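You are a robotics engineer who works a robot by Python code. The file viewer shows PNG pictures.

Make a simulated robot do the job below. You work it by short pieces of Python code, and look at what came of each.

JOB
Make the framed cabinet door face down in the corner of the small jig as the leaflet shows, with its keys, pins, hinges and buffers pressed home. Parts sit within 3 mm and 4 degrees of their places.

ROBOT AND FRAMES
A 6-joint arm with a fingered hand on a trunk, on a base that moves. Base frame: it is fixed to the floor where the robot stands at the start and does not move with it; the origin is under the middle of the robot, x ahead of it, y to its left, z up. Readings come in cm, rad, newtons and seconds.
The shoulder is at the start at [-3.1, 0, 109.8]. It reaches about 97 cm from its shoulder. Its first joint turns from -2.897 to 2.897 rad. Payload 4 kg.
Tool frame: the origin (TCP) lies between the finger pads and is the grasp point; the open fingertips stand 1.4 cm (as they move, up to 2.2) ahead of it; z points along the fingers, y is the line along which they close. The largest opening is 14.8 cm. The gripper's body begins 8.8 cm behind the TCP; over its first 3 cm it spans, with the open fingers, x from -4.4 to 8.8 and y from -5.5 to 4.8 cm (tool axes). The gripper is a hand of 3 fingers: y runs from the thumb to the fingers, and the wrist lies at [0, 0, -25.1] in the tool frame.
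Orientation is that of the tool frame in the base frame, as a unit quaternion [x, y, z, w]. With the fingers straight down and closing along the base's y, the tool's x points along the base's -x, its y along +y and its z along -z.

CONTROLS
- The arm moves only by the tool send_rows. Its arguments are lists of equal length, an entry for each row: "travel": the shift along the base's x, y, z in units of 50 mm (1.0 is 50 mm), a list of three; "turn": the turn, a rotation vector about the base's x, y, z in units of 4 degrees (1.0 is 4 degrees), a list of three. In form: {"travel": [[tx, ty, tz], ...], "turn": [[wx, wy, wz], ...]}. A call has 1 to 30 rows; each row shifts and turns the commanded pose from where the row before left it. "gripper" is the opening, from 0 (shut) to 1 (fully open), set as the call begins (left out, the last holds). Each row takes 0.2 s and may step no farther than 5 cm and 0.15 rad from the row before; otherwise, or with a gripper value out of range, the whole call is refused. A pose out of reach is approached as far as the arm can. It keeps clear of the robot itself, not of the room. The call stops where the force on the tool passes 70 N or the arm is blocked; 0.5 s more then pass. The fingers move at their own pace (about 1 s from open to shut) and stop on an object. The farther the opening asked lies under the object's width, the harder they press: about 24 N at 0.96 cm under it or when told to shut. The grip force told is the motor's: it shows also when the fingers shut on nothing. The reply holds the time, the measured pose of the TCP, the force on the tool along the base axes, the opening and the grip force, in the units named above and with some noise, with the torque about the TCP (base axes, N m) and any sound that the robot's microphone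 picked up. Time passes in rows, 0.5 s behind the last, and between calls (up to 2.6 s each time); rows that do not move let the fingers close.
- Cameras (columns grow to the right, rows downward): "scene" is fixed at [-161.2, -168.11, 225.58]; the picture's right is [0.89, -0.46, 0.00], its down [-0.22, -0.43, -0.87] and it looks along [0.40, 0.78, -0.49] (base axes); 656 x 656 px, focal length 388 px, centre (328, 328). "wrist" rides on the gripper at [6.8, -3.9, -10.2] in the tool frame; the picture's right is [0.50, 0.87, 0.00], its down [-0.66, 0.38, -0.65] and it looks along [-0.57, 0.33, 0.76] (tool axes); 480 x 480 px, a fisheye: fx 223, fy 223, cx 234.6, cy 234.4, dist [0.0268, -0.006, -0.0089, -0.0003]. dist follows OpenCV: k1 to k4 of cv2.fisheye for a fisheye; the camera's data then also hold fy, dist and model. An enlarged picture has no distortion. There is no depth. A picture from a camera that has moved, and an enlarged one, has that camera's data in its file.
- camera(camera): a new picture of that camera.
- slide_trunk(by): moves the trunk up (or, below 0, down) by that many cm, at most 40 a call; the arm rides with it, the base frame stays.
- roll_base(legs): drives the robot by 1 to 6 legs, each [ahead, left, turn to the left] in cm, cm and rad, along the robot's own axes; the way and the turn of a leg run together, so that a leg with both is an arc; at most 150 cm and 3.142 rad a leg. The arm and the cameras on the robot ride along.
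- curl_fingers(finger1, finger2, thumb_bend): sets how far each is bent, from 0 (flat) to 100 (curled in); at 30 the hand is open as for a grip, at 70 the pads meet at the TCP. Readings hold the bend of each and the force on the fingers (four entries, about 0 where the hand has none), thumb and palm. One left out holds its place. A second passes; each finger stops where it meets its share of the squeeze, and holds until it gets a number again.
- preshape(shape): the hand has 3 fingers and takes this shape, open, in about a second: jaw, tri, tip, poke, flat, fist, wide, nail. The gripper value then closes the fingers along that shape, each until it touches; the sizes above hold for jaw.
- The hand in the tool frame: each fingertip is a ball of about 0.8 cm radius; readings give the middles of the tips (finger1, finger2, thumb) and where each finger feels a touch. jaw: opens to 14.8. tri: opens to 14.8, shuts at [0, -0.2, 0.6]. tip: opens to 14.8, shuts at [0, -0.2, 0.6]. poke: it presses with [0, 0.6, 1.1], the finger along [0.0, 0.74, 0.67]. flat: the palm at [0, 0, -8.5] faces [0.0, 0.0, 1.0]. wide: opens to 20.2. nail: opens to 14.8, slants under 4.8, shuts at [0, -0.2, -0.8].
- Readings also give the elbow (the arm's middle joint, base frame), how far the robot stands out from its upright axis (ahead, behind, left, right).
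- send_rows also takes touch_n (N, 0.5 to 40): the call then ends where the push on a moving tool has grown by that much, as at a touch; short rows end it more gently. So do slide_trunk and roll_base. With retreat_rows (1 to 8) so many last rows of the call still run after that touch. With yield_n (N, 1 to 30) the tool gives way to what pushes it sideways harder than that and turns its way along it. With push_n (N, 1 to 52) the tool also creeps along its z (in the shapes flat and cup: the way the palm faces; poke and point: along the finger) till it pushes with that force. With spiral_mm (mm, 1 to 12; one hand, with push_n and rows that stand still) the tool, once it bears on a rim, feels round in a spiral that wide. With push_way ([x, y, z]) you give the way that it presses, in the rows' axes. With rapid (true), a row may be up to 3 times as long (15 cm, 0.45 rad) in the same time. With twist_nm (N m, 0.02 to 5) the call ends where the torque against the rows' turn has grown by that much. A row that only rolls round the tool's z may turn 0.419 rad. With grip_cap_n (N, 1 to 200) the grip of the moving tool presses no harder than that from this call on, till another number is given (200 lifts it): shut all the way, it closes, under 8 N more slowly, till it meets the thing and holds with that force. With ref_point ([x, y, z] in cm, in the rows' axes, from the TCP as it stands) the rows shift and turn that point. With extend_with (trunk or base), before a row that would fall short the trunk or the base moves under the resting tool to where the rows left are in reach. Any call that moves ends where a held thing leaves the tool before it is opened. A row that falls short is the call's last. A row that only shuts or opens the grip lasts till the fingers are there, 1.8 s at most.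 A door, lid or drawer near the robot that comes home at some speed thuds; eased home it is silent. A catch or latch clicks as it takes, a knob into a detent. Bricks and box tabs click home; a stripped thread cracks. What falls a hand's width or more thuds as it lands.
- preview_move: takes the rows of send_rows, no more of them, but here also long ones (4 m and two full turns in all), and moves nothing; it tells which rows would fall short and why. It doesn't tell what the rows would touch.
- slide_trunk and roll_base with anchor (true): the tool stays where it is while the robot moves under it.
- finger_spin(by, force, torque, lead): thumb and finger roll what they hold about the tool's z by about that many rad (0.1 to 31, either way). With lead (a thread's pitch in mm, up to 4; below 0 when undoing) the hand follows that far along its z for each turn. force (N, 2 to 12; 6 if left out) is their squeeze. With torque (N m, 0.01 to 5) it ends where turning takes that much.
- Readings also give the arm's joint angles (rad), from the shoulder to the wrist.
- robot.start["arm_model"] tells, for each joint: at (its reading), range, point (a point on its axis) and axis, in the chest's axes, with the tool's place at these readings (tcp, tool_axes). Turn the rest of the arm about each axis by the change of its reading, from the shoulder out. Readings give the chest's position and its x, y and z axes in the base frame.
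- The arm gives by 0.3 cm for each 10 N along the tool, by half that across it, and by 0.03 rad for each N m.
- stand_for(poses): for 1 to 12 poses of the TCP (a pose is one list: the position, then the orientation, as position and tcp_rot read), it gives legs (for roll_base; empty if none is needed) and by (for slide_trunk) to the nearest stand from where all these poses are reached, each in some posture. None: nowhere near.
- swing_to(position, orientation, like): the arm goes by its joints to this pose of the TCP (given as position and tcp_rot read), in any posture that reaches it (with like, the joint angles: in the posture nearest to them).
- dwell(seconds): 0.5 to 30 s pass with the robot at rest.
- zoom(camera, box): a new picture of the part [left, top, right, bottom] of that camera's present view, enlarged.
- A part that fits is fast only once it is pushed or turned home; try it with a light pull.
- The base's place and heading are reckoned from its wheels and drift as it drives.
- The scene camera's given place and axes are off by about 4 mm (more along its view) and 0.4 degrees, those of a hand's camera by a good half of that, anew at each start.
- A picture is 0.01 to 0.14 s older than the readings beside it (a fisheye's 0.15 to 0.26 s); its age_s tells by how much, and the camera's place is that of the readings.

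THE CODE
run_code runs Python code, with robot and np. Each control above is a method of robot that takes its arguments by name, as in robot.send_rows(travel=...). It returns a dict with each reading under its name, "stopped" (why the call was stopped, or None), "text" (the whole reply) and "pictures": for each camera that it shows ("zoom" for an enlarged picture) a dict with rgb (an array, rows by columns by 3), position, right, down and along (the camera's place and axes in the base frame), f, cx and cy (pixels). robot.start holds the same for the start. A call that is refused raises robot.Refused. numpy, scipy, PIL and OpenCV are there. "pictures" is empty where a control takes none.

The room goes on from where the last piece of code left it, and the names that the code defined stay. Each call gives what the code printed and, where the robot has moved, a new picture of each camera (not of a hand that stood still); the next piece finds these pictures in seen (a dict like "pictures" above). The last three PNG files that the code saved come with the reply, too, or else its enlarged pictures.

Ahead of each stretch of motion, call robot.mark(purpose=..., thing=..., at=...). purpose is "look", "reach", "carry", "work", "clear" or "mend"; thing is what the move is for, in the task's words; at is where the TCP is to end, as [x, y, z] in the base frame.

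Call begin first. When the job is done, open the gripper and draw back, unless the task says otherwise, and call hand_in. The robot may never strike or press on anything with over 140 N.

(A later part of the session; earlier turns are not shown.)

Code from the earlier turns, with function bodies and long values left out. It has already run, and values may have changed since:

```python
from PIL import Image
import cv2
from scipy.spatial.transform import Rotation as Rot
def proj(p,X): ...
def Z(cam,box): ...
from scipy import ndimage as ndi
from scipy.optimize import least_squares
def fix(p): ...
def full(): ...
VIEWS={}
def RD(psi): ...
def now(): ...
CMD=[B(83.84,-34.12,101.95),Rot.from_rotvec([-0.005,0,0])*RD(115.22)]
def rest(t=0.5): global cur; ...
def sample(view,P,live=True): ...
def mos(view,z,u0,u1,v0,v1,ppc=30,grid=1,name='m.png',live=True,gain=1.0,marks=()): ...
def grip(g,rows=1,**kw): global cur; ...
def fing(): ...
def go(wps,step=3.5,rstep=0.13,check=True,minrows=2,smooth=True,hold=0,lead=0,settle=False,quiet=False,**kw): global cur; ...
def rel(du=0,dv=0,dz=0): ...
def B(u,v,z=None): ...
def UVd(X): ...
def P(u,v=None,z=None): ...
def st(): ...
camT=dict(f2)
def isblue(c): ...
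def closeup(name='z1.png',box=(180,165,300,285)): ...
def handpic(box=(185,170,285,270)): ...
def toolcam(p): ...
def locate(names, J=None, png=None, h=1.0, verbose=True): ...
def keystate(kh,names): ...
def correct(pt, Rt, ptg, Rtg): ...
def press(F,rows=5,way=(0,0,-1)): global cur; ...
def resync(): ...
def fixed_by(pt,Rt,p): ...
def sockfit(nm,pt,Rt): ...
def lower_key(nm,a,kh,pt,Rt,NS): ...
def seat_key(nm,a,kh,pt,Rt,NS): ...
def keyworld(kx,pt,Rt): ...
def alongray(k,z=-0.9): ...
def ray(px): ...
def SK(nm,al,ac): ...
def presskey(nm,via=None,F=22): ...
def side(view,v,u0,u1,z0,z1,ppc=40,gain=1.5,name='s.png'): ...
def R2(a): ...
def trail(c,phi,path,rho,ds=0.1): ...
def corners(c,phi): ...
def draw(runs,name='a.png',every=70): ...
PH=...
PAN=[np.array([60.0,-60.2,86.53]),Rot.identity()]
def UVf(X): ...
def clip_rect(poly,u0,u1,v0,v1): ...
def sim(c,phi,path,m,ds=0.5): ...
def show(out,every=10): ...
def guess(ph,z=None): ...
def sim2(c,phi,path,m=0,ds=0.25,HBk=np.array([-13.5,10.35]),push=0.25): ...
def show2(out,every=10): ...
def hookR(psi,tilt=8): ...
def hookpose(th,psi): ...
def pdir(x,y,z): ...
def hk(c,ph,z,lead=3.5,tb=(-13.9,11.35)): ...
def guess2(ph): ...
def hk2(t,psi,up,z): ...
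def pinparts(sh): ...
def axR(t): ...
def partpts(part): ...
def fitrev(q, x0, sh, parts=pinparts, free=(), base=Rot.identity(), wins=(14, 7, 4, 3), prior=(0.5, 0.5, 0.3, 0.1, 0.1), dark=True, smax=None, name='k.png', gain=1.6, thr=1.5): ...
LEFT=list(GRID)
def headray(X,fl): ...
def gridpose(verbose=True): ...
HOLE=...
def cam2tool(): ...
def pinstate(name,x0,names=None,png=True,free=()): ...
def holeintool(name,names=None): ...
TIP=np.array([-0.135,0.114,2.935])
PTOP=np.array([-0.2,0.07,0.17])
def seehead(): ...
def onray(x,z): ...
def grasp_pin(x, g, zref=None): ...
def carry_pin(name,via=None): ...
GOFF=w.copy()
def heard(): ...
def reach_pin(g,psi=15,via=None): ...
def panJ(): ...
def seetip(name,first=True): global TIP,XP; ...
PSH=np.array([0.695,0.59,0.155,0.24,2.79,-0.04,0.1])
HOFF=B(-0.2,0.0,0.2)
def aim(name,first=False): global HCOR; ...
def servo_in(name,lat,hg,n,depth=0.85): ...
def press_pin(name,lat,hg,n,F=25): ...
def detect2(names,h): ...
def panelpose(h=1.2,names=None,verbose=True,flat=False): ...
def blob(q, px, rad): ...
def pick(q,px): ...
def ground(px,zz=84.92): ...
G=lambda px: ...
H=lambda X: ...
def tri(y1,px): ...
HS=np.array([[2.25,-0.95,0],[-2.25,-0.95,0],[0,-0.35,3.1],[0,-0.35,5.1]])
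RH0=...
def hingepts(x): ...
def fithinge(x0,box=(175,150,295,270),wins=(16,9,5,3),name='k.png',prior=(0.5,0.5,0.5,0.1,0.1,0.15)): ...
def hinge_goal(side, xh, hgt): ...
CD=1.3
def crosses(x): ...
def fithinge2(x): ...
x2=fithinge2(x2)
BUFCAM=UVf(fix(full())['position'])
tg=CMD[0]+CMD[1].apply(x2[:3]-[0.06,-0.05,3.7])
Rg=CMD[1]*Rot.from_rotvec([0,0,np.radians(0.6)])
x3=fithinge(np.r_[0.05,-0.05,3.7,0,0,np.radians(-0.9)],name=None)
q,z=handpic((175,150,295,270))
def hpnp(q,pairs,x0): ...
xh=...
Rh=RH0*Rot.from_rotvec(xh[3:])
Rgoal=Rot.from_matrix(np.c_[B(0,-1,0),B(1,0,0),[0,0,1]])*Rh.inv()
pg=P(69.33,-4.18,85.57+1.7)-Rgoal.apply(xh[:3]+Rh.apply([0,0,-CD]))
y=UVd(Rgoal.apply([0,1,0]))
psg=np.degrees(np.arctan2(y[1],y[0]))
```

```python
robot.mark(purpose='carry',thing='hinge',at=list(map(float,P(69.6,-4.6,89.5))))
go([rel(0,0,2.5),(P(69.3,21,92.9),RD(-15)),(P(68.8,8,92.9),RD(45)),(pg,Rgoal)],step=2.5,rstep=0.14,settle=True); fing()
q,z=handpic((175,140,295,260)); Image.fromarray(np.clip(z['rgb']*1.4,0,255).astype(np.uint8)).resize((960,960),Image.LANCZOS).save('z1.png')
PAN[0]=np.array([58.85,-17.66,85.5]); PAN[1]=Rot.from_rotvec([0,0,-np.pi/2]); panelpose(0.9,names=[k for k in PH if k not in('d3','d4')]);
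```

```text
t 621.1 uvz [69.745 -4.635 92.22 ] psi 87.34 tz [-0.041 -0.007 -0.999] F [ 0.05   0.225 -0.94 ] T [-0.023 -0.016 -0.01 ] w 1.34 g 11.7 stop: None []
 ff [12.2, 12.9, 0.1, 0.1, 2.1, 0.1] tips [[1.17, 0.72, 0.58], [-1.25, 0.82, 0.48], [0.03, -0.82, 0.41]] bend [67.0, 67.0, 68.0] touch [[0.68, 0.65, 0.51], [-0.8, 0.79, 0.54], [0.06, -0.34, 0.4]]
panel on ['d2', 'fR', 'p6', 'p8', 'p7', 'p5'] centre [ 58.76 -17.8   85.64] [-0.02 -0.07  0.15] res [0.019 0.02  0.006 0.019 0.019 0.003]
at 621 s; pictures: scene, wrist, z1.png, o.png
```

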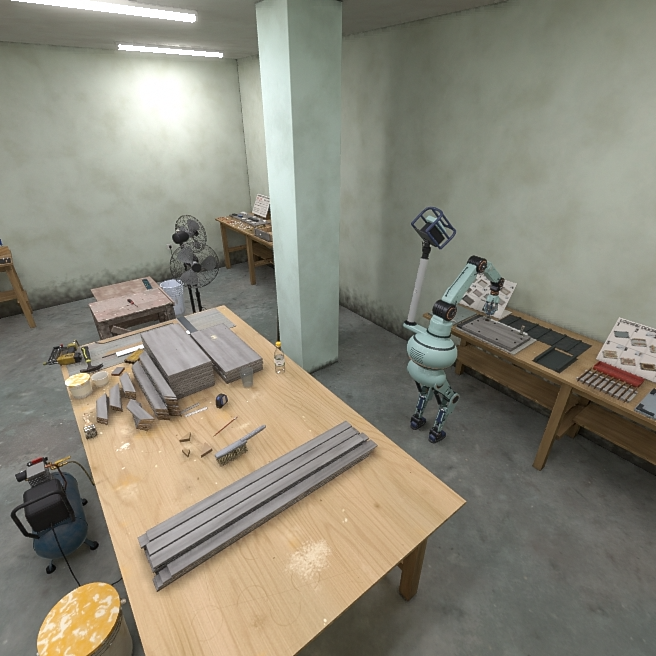

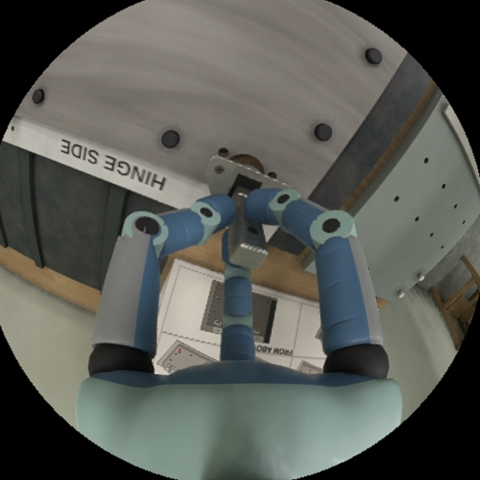

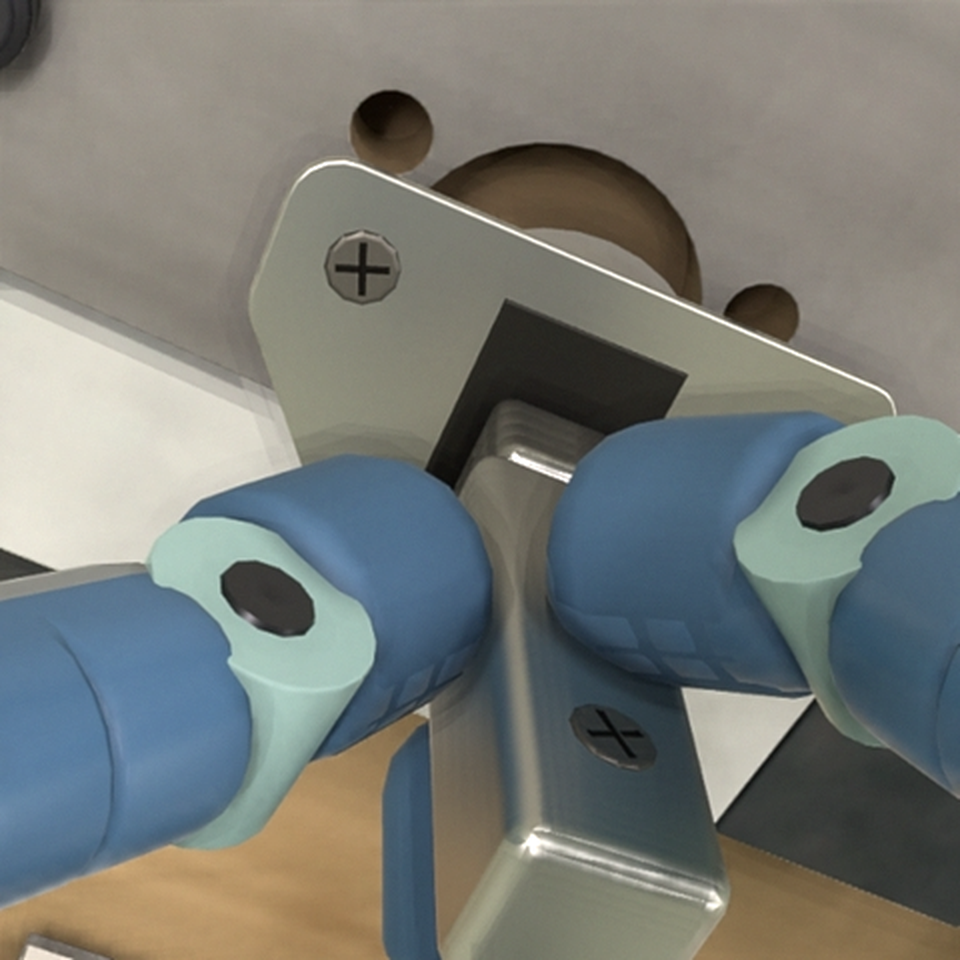

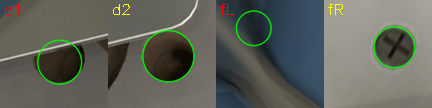

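```python
xh=hpnp(q,[((2.25,-0.95,0),(362.5,269.5)),((0.94,-1.19,0),(505.5,299)),((-0.94,-1.19,0),(687.5,374)),((0,-0.35,5.1),(614,734))],xh)
def fithinge3(x,use=(0,3)):
    for it in range(2):
        D=crosses(x)[list(use)]
        q,z=handpic((205,160,285,240)); img=cv2.GaussianBlur(q['rgb'].astype(np.float32),(0,0),0.7); G=img.mean(2)
        S=[[t,-1.19,0] for t in np.linspace(-0.85,0.85,24)]+[[0.94,t,0] for t in np.linspace(-1.1,0.5,20)]+[[-0.94,t,0] for t in np.linspace(-1.12,-0.75,8)]
        O=np.array([[0,-1,0]]*24+[[1,0,0]]*20+[[-1,0,0]]*8,float); S=np.array(S,float); T=np.cross(O,[0,0,1])
        pr=lambda y,X:proj(q,(RH0*Rot.from_rotvec(y[3:])).apply(X)+y[:3])
        uv=pr(x,S); t=pr(x,S+T*0.01)-uv; t/=np.linalg.norm(t,axis=1,keepdims=True); N=np.c_[t[:,1],-t[:,0]]; N*=np.sign(((pr(x,S+O*0.01)-uv)*N).sum(1))[:,None]
        o=np.arange(-12,12.1,0.25); U=(uv[:,None]+o[None,:,None]*N[:,None]).astype(np.float32); prof=cv2.remap(G,U[...,0],U[...,1],cv2.INTER_LINEAR); col=cv2.remap(img,U[...,0],U[...,1],cv2.INTER_LINEAR)
        g=ndi.gaussian_filter1d(prof,3,axis=1,order=1); k=np.argmax(g,1); ok=(~isblue(col).any(1))&(g.max(1)>1.0); tgt=uv+o[k][:,None]*N
        def res(y):
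            c=(RH0*Rot.from_rotvec(y[3:])).apply(HS[list(use)])+y[:3]-camT['position']; ds=np.linalg.norm(c,axis=1,keepdims=True)
            return np.r_[((c/ds-D)*ds/0.004).ravel(),((pr(y,S)-tgt)*N).sum(1)[ok]/1.0]
        s=least_squares(res,x,loss='soft_l1'); x=s.x
    print('hinge in hand',x[:3].round(3),'deg',np.degrees(x[3:]).round(2),'edges',ok.sum(),'res',np.abs(s.fun).max().round(2)); return x
xh=fithinge3(xh); g,e,rv=hinge_goal('L',xh,0.3)
```

```text
[0.076 0.473 3.761] [  3.64  -1.39 -24.51] 0.32
hinge in hand [0.141 0.42  3.594] deg [  4.27  -1.3  -24.64] edges 51 res 7.39
cup bottom off (x,y,height) [0.043 0.212 1.703] turn deg [ 1.9  -0.78  3.3 ]
at 621 s; pictures: x.png
```

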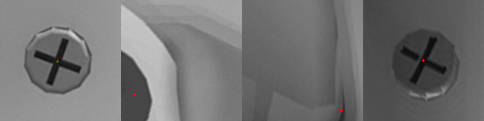

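```python
go([g],step=0.5,rstep=0.03,settle=True); fing()
xh=fithinge3(xh); panelpose(0.7,names=[k for k in PH if k not in('d3','d4','d1','d2')]); g,e,rv=hinge_goal('L',xh,0.1); closeup('z1.png',(190,140,290,240))
```

```text
t 623.0 uvz [69.587 -4.607 90.89 ] psi 84.35 tz [-0.072  0.008 -0.997] F [ 0.218 -0.029 -0.4  ] T [ 0.006 -0.021  0.   ] w 1.33 g 12.4 stop: None []
 ff [12.6, 13.0, 0.0, 0.0, 2.1, 0.1] tips [[1.17, 0.72, 0.58], [-1.25, 0.82, 0.48], [0.03, -0.82, 0.41]] bend [67.0, 67.0, 68.0] touch [[0.64, 0.68, 0.46], [-0.82, 0.83, 0.52], [0.12, -0.24, 0.45]]
hinge in hand [0.135 0.414 3.595] deg [  4.31  -1.36 -24.58] edges 51 res 6.06
panel on ['p6', 'p7', 'p5'] centre [ 58.89 -17.66  85.58] [0.03 0.02 0.17] res [0.008 0.004 0.006]
cup bottom off (x,y,height) [-0.033 -0.035  0.401] turn deg [ 0.33 -0.01  0.29]
at 623 s; pictures: scene, wrist, x.png, o.png, z1.png
```

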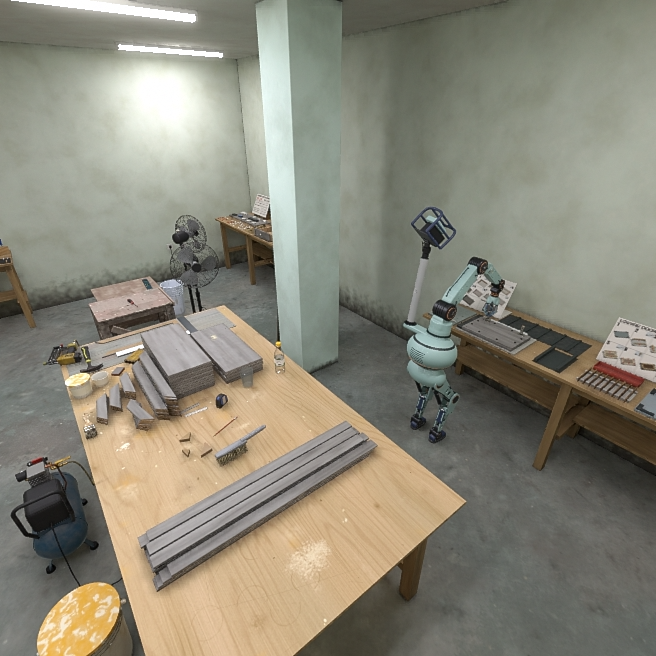

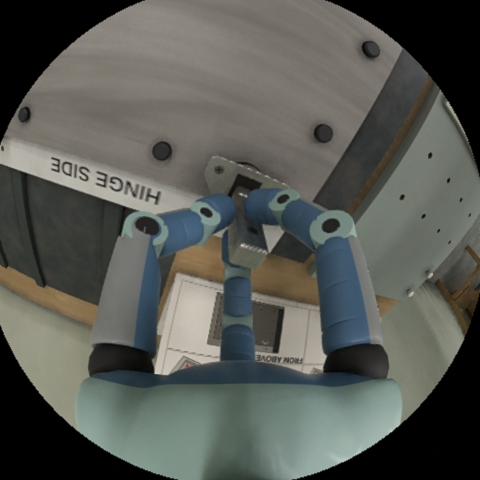

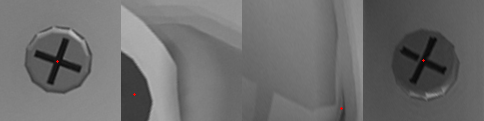

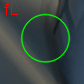

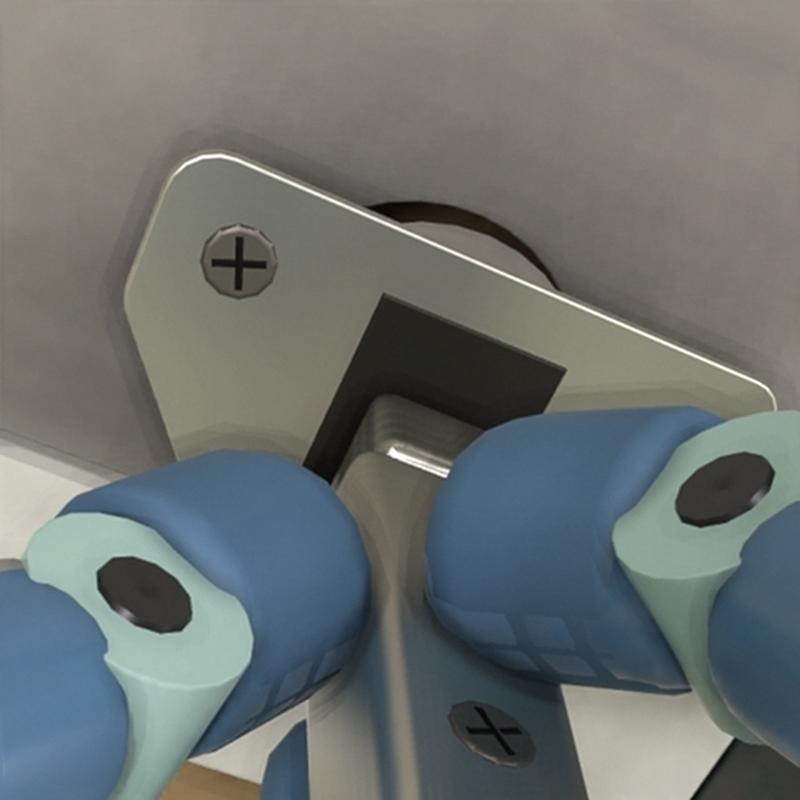

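```python
go([g,(g[0]+[0,0,-1.3],g[1])],step=0.2,touch_n=4,settle=True,smooth=False); fing()
xh=fithinge3(xh); panelpose(0.7,names=[k for k in PH if k not in('d3','d4','d1','d2')]); g,e,rv=hinge_goal('L',xh,-0.5); closeup('z1.png',(190,140,290,240))
```

```text
t 626.2 uvz [69.694 -4.636 89.52 ] psi 83.89 tz [-0.083  0.01  -0.996] F [-0.024 -0.758  0.66 ] T [-0.026  0.025  0.01 ] w 1.34 g 11.8 stop: stopped in row 10: the force on the tool changed by as much as was asked; the commanded pose now lies on the row's line, as far along as the tool got []
 ff [13.6, 13.6, 0.0, 0.1, 2.4, 0.0] tips [[1.28, 0.6, 0.51], [-1.35, 0.83, 0.4], [-0.03, -1.01, 0.41]] bend [68.0, 67.0, 68.0] touch [[0.76, 0.71, 0.52], [-0.77, 0.77, 0.46], [0.08, -0.3, 0.44]]
hinge in hand [0.119 0.438 3.571] deg [  4.85  -0.81 -24.3 ] edges 50 res 5.43
panel on ['p6', 'p7', 'p5'] centre [ 58.8  -17.72  85.52] [0.03 0.03 0.1 ] res [0.007 0.004 0.005]
cup bottom off (x,y,height) [-0.008 -0.001 -0.942] turn deg [0.06 0.55 0.05]
at 626 s; pictures: scene, wrist, x.png, o.png, z1.png
```

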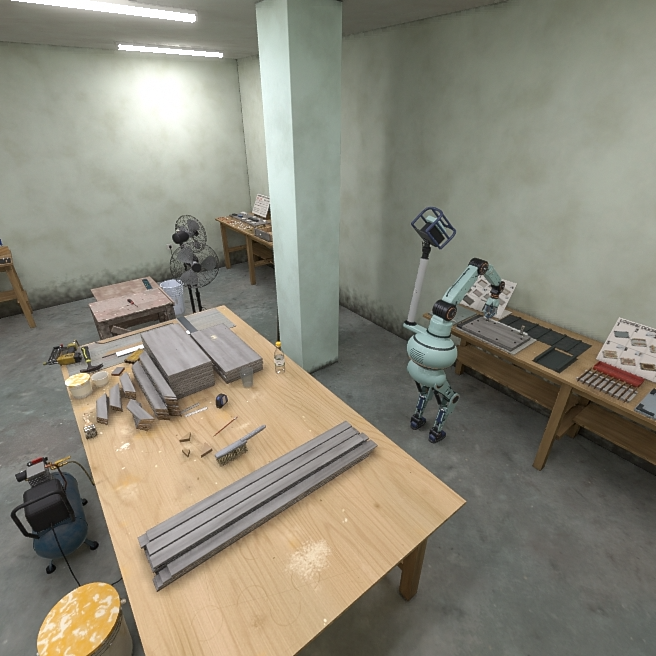

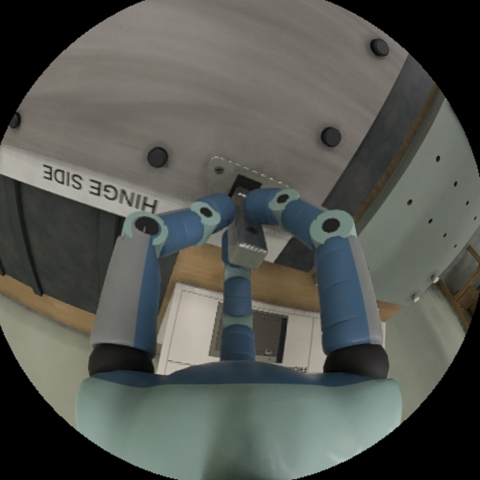

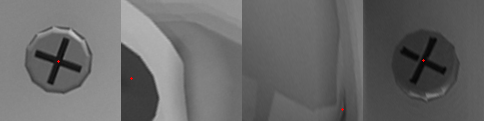

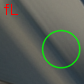

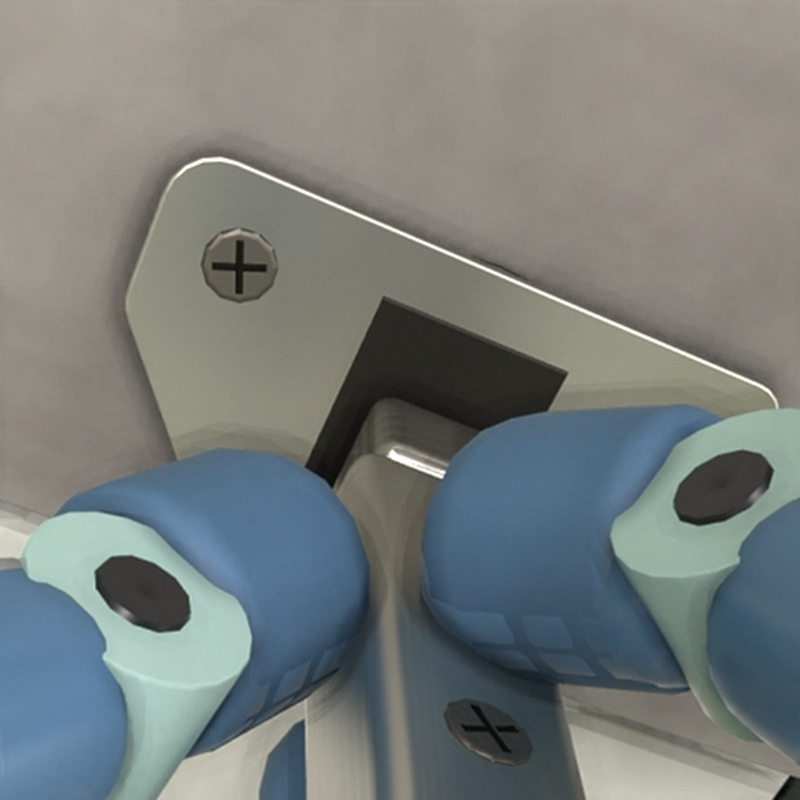

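```python
robot.mark(purpose='work',thing='hinge',at=list(map(float,P(69.7,-4.6,89.2))))
cur=robot.send_rows(travel=[[0,0,0]]*3,turn=[[0,0,0]]*3,gripper=0.0,grip_cap_n=20); print(heard())
press(23,rows=8); rest(); st(); fing(); closeup('z1.png',(190,140,290,240))
```

```text
[]
t 629.1 uvz [69.678 -4.837 88.89 ] psi 83.78 tz [-0.075  0.009 -0.997] F [-1.764 -3.108 15.79 ] T [ 0.054 -0.04  -0.07 ] w 1.56 g 19.7 stop: None ['heard: snap']
 ff [16.7, 17.9, 0.1, 0.0, 16.5, 0.0] tips [[1.19, 0.09, 0.31], [-1.23, 0.51, 0.28], [0.03, -0.78, 0.21]] bend [70.0, 69.0, 68.0] touch [[0.81, 0.03, 0.36], [-0.78, 0.54, 0.47], [0.1, -0.18, 0.29]]
['heard: snap']
t 629.6 uvz [69.676 -4.847 88.86 ] psi 83.78 tz [-0.076  0.007 -0.997] F [-1.244 -4.918 18.93 ] T [ 0.05 -0.06 -0.04] w 1.59 g 20.3 stop: None []
 ff [16.6, 17.8, 0.1, 0.1, 16.4, 0.0] tips [[1.19, 0.09, 0.31], [-1.18, 0.54, 0.21], [0.03, -0.6, 0.17]] bend [70.0, 69.0, 68.0] touch [[0.84, 0.14, 0.33], [-0.7, 0.47, 0.5], [0.11, -0.1, 0.21]]
at 630 s; pictures: scene, wrist, z1.png
```

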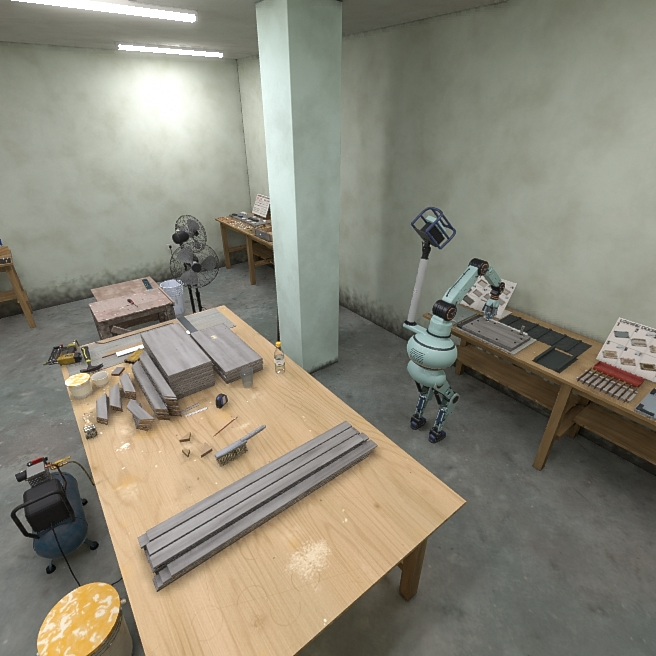

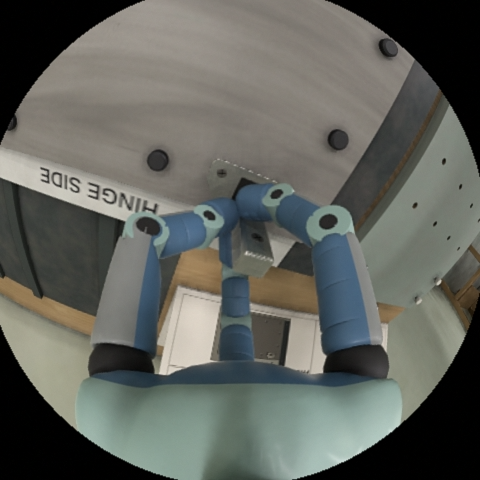

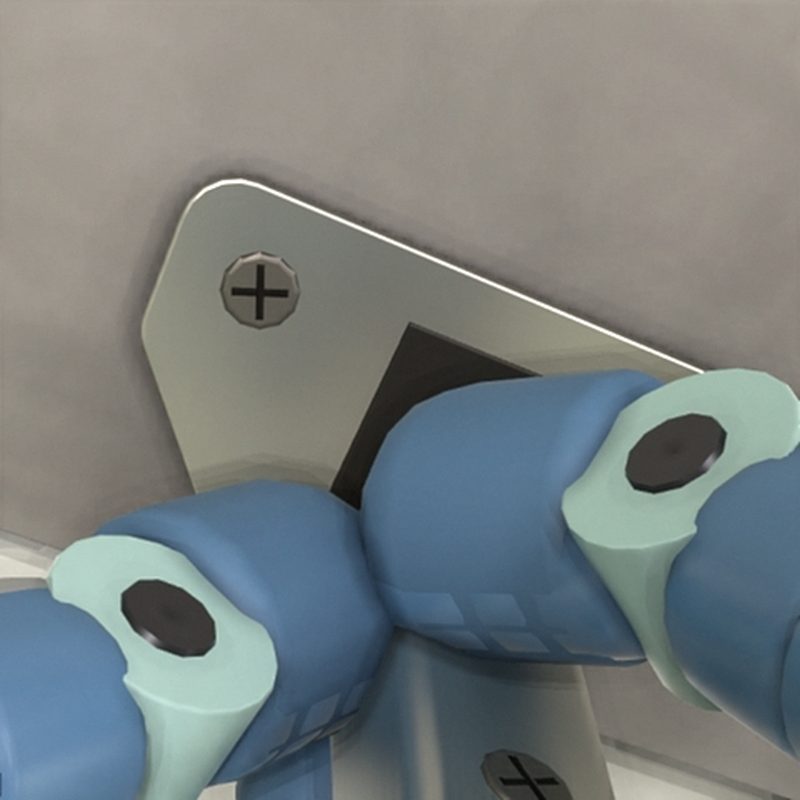

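```python
import inspect
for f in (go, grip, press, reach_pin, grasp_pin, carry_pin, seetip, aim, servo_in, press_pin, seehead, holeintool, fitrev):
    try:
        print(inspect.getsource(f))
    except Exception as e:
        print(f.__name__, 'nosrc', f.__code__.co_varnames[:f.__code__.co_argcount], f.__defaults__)
print(now(), CMD)
print(HOLE, PSH, TIP, XP, PTOP)
```

```text
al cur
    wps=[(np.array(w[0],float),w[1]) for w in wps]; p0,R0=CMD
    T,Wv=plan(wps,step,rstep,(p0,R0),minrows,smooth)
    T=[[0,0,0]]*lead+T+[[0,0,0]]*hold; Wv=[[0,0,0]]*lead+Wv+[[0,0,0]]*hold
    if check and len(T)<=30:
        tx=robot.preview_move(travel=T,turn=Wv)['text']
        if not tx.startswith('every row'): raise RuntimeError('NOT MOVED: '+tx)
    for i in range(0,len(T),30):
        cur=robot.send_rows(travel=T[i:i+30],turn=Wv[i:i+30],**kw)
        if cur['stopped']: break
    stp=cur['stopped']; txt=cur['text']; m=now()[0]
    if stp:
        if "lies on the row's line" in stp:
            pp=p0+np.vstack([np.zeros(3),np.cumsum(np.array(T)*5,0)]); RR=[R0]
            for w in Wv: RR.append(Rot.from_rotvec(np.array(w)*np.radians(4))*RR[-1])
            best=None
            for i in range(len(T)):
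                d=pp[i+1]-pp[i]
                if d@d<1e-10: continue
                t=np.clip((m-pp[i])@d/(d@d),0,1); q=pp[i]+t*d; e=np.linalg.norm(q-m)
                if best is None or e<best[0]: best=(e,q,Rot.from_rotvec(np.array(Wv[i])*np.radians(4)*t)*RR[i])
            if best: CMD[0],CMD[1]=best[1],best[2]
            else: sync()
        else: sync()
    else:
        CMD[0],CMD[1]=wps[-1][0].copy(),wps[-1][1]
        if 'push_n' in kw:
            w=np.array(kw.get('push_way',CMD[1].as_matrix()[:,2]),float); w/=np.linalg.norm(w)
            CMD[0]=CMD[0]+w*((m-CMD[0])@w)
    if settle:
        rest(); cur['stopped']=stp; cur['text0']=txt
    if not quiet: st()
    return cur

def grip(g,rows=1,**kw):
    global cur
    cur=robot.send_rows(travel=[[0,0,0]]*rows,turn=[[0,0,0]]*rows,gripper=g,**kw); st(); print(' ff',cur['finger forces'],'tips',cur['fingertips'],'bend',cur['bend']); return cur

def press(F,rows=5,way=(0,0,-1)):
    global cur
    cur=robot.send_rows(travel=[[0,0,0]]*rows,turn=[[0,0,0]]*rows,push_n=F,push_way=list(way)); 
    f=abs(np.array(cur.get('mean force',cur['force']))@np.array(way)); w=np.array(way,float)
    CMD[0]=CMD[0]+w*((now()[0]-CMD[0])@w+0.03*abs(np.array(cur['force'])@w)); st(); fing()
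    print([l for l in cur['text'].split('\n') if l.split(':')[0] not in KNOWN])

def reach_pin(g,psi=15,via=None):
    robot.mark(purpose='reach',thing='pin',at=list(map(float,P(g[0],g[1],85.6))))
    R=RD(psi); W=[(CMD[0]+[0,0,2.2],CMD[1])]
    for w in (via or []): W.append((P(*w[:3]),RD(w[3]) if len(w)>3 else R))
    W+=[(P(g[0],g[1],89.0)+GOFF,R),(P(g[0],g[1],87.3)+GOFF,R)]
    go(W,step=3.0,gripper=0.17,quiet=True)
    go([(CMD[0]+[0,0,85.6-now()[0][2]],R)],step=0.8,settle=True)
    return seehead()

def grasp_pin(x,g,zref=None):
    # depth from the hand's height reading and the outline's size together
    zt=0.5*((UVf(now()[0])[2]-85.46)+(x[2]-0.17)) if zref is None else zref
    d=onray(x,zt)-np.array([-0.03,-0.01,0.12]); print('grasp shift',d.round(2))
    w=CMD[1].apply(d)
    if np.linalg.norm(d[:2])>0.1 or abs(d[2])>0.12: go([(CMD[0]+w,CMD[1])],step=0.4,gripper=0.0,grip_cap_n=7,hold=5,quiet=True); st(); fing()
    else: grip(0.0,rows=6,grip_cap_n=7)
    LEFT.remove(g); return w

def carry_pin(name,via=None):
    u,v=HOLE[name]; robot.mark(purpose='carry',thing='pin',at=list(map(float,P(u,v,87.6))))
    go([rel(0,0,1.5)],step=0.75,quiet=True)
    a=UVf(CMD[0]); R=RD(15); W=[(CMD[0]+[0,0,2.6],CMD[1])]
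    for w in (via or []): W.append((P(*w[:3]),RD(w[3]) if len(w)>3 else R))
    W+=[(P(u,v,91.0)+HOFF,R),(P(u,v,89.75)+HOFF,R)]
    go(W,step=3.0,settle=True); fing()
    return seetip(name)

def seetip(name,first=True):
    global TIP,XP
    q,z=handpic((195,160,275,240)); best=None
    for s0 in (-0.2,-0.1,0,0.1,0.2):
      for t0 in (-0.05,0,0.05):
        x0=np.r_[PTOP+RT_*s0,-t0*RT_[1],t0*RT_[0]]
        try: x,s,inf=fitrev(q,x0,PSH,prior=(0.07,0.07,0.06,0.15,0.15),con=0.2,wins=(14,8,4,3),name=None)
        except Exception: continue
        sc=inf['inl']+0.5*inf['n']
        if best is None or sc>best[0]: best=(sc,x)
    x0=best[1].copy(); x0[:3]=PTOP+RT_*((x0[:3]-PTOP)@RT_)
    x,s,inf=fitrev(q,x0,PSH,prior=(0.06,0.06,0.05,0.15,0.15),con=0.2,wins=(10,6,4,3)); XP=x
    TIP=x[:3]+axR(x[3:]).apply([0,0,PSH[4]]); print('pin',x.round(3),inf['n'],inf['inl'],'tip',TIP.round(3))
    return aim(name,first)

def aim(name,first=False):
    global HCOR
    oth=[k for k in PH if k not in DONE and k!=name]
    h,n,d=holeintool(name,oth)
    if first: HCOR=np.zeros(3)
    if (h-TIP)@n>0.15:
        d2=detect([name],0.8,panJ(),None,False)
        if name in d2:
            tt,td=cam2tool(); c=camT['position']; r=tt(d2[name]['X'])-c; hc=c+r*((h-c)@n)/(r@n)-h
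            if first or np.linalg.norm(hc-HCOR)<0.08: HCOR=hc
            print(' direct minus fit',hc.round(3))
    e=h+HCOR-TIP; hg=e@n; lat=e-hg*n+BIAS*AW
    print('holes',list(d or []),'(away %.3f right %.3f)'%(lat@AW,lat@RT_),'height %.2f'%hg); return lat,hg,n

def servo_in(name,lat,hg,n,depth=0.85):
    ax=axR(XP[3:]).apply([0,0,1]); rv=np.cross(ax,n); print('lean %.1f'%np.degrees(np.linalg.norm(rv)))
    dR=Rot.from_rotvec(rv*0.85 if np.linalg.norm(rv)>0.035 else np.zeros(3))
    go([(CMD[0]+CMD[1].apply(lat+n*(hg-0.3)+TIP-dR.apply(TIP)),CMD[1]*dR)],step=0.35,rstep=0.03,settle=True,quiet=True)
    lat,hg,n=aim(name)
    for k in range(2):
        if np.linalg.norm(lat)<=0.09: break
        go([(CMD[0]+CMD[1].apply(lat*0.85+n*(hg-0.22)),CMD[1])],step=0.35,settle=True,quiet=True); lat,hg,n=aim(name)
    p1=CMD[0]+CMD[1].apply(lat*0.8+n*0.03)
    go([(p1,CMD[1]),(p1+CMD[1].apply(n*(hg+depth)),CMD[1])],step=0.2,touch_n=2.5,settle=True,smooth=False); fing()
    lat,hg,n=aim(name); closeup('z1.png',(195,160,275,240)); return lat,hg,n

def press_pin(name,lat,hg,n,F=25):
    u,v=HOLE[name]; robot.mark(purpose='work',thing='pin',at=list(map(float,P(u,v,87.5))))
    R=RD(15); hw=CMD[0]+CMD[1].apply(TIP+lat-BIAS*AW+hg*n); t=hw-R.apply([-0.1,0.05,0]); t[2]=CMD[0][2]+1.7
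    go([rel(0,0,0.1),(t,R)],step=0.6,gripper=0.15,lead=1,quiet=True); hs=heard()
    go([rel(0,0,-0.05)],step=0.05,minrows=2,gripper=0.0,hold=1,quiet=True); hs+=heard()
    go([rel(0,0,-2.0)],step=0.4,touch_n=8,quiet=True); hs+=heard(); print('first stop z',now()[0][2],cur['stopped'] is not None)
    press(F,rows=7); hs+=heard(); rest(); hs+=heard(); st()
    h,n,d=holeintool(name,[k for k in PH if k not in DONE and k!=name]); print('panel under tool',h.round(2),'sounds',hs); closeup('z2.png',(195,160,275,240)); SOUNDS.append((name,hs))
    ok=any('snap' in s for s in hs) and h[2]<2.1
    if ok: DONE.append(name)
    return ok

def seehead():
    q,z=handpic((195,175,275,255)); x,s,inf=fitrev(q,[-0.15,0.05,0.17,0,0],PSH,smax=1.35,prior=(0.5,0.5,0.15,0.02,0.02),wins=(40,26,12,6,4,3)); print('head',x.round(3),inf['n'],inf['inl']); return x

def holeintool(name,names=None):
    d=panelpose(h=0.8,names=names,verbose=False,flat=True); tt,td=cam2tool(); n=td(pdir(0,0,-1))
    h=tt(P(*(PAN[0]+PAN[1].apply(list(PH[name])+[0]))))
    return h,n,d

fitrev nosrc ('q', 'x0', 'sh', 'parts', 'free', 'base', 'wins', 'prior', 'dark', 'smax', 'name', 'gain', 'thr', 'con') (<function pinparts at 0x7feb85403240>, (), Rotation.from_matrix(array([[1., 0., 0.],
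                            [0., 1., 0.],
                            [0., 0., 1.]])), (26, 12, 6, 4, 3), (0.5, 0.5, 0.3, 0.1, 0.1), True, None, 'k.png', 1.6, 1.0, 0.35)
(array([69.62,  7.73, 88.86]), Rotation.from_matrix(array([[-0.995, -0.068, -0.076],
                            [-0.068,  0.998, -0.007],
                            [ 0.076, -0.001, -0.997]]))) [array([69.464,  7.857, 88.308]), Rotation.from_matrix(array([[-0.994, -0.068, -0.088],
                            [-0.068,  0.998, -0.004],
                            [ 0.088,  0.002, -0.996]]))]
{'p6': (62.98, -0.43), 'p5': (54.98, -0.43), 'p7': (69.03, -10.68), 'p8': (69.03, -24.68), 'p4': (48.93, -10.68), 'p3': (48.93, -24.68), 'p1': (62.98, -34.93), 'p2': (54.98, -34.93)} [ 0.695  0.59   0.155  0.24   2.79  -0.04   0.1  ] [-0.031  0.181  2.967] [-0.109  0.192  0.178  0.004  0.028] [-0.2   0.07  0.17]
at 630 s; pictures: none, as the robot has not moved
```

```python
robot.mark(purpose='clear',thing='hinge',at=list(map(float,now()[0]+[0,0,7.0])))
go([(CMD[0]+B(0,0.1,0.7),CMD[1])],step=0.25,gripper=0.25,hold=1,settle=True); fing()
print(cur['text'])
print(GOFF,HOFF,LEFT)
```

```text
t 631.5 uvz [69.654 -4.69  88.6  ] psi 83.89 tz [-0.083  0.01  -0.996] F [ 0.163 -0.11   0.31 ] T [-0.013 -0.018  0.02 ] w 3.75 g 0.0 stop: None []
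 ff [0.0, 0.1, 0.0, 0.1, 0.0, 0.1] tips [[2.24, 1.22, 0.53], [-2.23, 1.29, 0.6], [0.01, -2.67, 0.61]] bend [60.0, 60.0, 60.0] touch None
time_s: 631.5
position: [69.57, 7.88, 88.6]
tcp_rot: [-0.035, 0.999, -0.001, -0.042]
force: [0.2, 0.9, 0.9]
mean force: [0.18, -0.08, 0.31]
ft_torque: [-0.01, -0.02, 0.02]
grip_width: 3.75
gripper_force: 0.0
shape: jaw
bend: [60.0, 60.0, 60.0]
finger forces: [0.0, 0.1, 0.0, 0.1, 0.0, 0.1]
fingertips: [[2.24, 1.22, 0.53], [-2.23, 1.29, 0.6], [0.01, -2.67, 0.61]]
joint angles: [0.059, 0.613, 0.0, 1.543, 0.017, 0.916, -1.527]
elbow: [43.52, 4.57, 134.16]
trunk travel left (down, up): [-25.0, 6.7]
robot x, y, heading: [18.11, 1.22, 0.184]
stands out: [58.6, 29.3, 35.6, 26.0]
chest position: [12.41, 0.53, 110.35]
chest axes: [[0.9716, 0.1794, -0.1542], [-0.1816, 0.9834, 0.0], [0.1516, 0.028, 0.988]]
[-0.01  -0.094  0.   ] [-0.197 -0.035  0.2  ] []
at 632 s; pictures: scene, wrist
```

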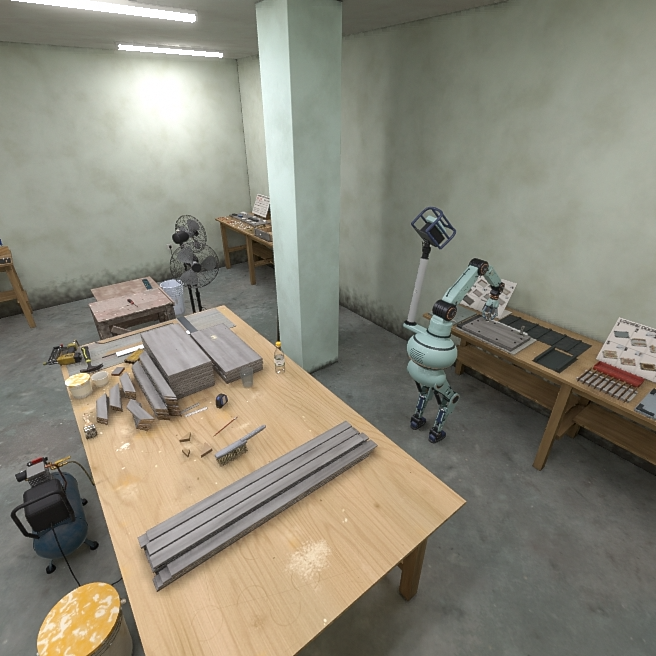

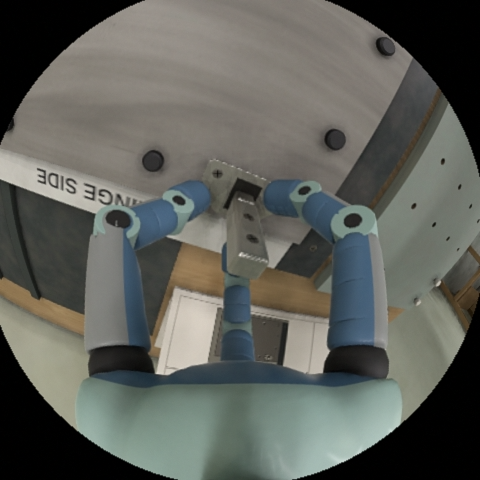

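```python
CMD[0][2]=now()[0][2]
g=(69.75,32.45); R=RD(15)
robot.mark(purpose='reach',thing='buffer',at=list(map(float,P(g[0],g[1],85.6))))
a=UVf(CMD[0]); ax=-CMD[1].as_matrix()[:,2]
W=[(CMD[0]+np.array([0,0,3.0]),CMD[1]),(CMD[0]+np.array([0,0,6.6]),CMD[1]),(P(69.7,3.0,96.0),RD(72)),(P(69.7,24,93.5),RD(25)),(P(g[0],g[1],89.5)+GOFF,R),(P(g[0],g[1],87.6)+GOFF,R)]
go(W,step=3.0,settle=True); fing()
closeup('z1.png',(175,150,305,280))
```

```text
t 636.0 uvz [69.857 32.411 87.67 ] psi 14.95 tz [ 0.006 -0.005 -1.   ] F [-0.111 -0.62  -0.23 ] T [0.005 0.03  0.   ] w 3.75 g 0.1 stop: None []
 ff [0.0, 0.0, 0.0, 0.1, 0.1, 0.0] tips [[2.24, 1.22, 0.53], [-2.23, 1.29, 0.6], [0.01, -2.67, 0.61]] bend [60.0, 60.0, 60.0] touch None
at 636 s; pictures: scene, wrist, z1.png
```

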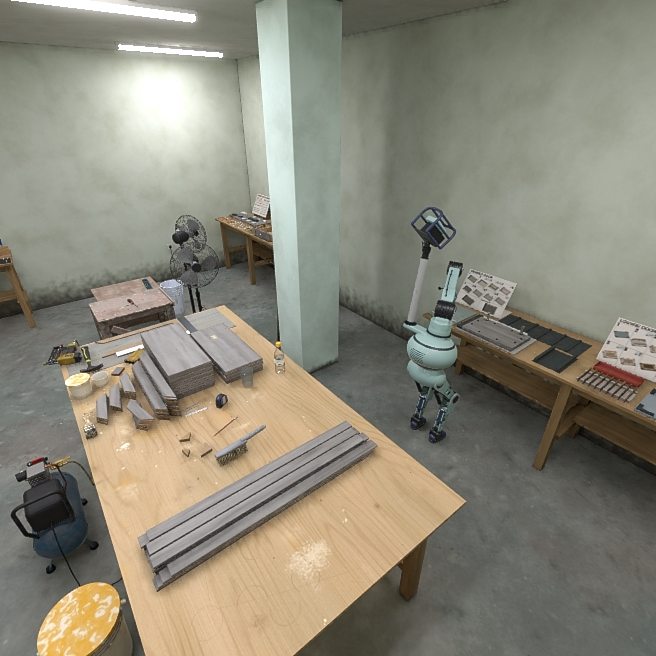

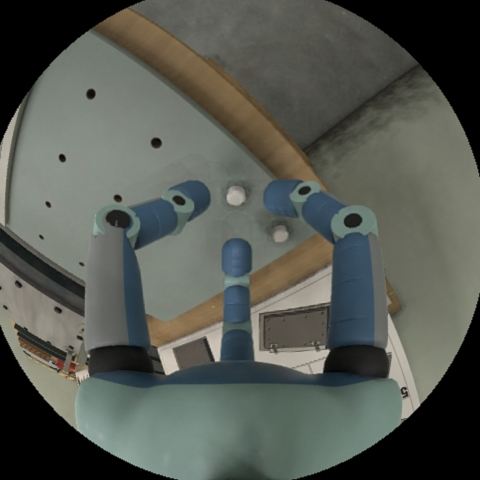

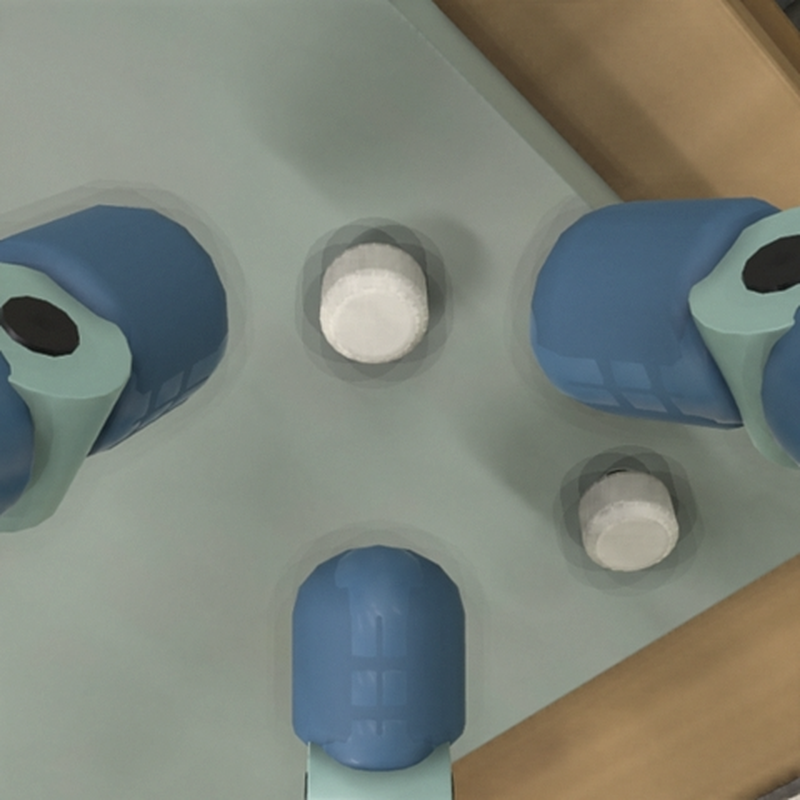

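```python
fl=full()
def save(z,name,g=1.2,s=900): Image.fromarray(np.clip(z['rgb']*g,0,255).astype(np.uint8)).resize((s,s),Image.LANCZOS).save(name)
zb=Z('wrist',[220,170,300,250]); save(zb,'z1.png',1.1,1100)
print(zb['f'],zb['cx'],zb['cy'],zb['rgb'].shape)
save(Z('wrist',[250,250,430,430]),'z2.png')
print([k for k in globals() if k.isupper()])
try: print(type(VIEWS), list(VIEWS))
except Exception as e: print(e)
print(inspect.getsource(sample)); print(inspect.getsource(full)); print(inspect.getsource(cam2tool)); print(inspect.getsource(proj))
```

```text
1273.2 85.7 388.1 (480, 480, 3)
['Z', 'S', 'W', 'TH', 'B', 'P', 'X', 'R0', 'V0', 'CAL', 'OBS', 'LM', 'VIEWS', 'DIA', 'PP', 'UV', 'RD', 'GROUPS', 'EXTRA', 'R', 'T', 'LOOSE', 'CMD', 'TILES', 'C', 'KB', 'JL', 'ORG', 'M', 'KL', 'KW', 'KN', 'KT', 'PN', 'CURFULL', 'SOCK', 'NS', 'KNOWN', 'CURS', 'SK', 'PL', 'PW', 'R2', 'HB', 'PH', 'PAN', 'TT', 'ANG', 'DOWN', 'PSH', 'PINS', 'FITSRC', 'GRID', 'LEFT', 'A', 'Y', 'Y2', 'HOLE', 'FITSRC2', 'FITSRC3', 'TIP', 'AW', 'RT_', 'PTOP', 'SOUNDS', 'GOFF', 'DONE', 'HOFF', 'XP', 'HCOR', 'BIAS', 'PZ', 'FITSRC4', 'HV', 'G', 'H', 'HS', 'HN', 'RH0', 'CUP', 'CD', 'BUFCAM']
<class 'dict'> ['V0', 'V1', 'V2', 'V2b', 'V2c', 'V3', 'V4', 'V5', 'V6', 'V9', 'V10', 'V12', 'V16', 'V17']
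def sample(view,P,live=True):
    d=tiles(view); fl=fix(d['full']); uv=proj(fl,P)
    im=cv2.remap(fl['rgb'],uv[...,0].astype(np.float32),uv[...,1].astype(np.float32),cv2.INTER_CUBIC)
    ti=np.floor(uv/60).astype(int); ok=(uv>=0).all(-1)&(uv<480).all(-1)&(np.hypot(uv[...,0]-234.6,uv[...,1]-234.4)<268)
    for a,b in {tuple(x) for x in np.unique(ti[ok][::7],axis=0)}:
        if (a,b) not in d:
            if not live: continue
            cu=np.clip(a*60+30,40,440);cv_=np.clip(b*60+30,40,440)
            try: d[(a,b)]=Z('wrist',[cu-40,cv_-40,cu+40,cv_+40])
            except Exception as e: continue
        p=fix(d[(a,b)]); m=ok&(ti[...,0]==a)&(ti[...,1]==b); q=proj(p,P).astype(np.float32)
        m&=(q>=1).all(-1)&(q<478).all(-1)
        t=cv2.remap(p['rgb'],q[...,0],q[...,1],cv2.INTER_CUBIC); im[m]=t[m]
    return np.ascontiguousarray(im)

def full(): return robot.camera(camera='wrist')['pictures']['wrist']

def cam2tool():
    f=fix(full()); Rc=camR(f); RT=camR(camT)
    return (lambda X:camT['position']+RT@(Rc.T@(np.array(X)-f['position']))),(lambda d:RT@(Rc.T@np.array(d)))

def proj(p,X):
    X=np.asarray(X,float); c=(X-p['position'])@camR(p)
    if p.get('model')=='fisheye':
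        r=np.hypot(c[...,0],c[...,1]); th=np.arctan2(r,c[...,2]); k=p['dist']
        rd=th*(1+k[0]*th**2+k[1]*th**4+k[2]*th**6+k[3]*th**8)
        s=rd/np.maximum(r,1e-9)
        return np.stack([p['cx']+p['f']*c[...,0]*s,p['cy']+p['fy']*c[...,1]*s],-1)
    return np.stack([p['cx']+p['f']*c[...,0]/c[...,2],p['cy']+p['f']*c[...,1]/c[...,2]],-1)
at 636 s; pictures: z1.png, z2.png
```

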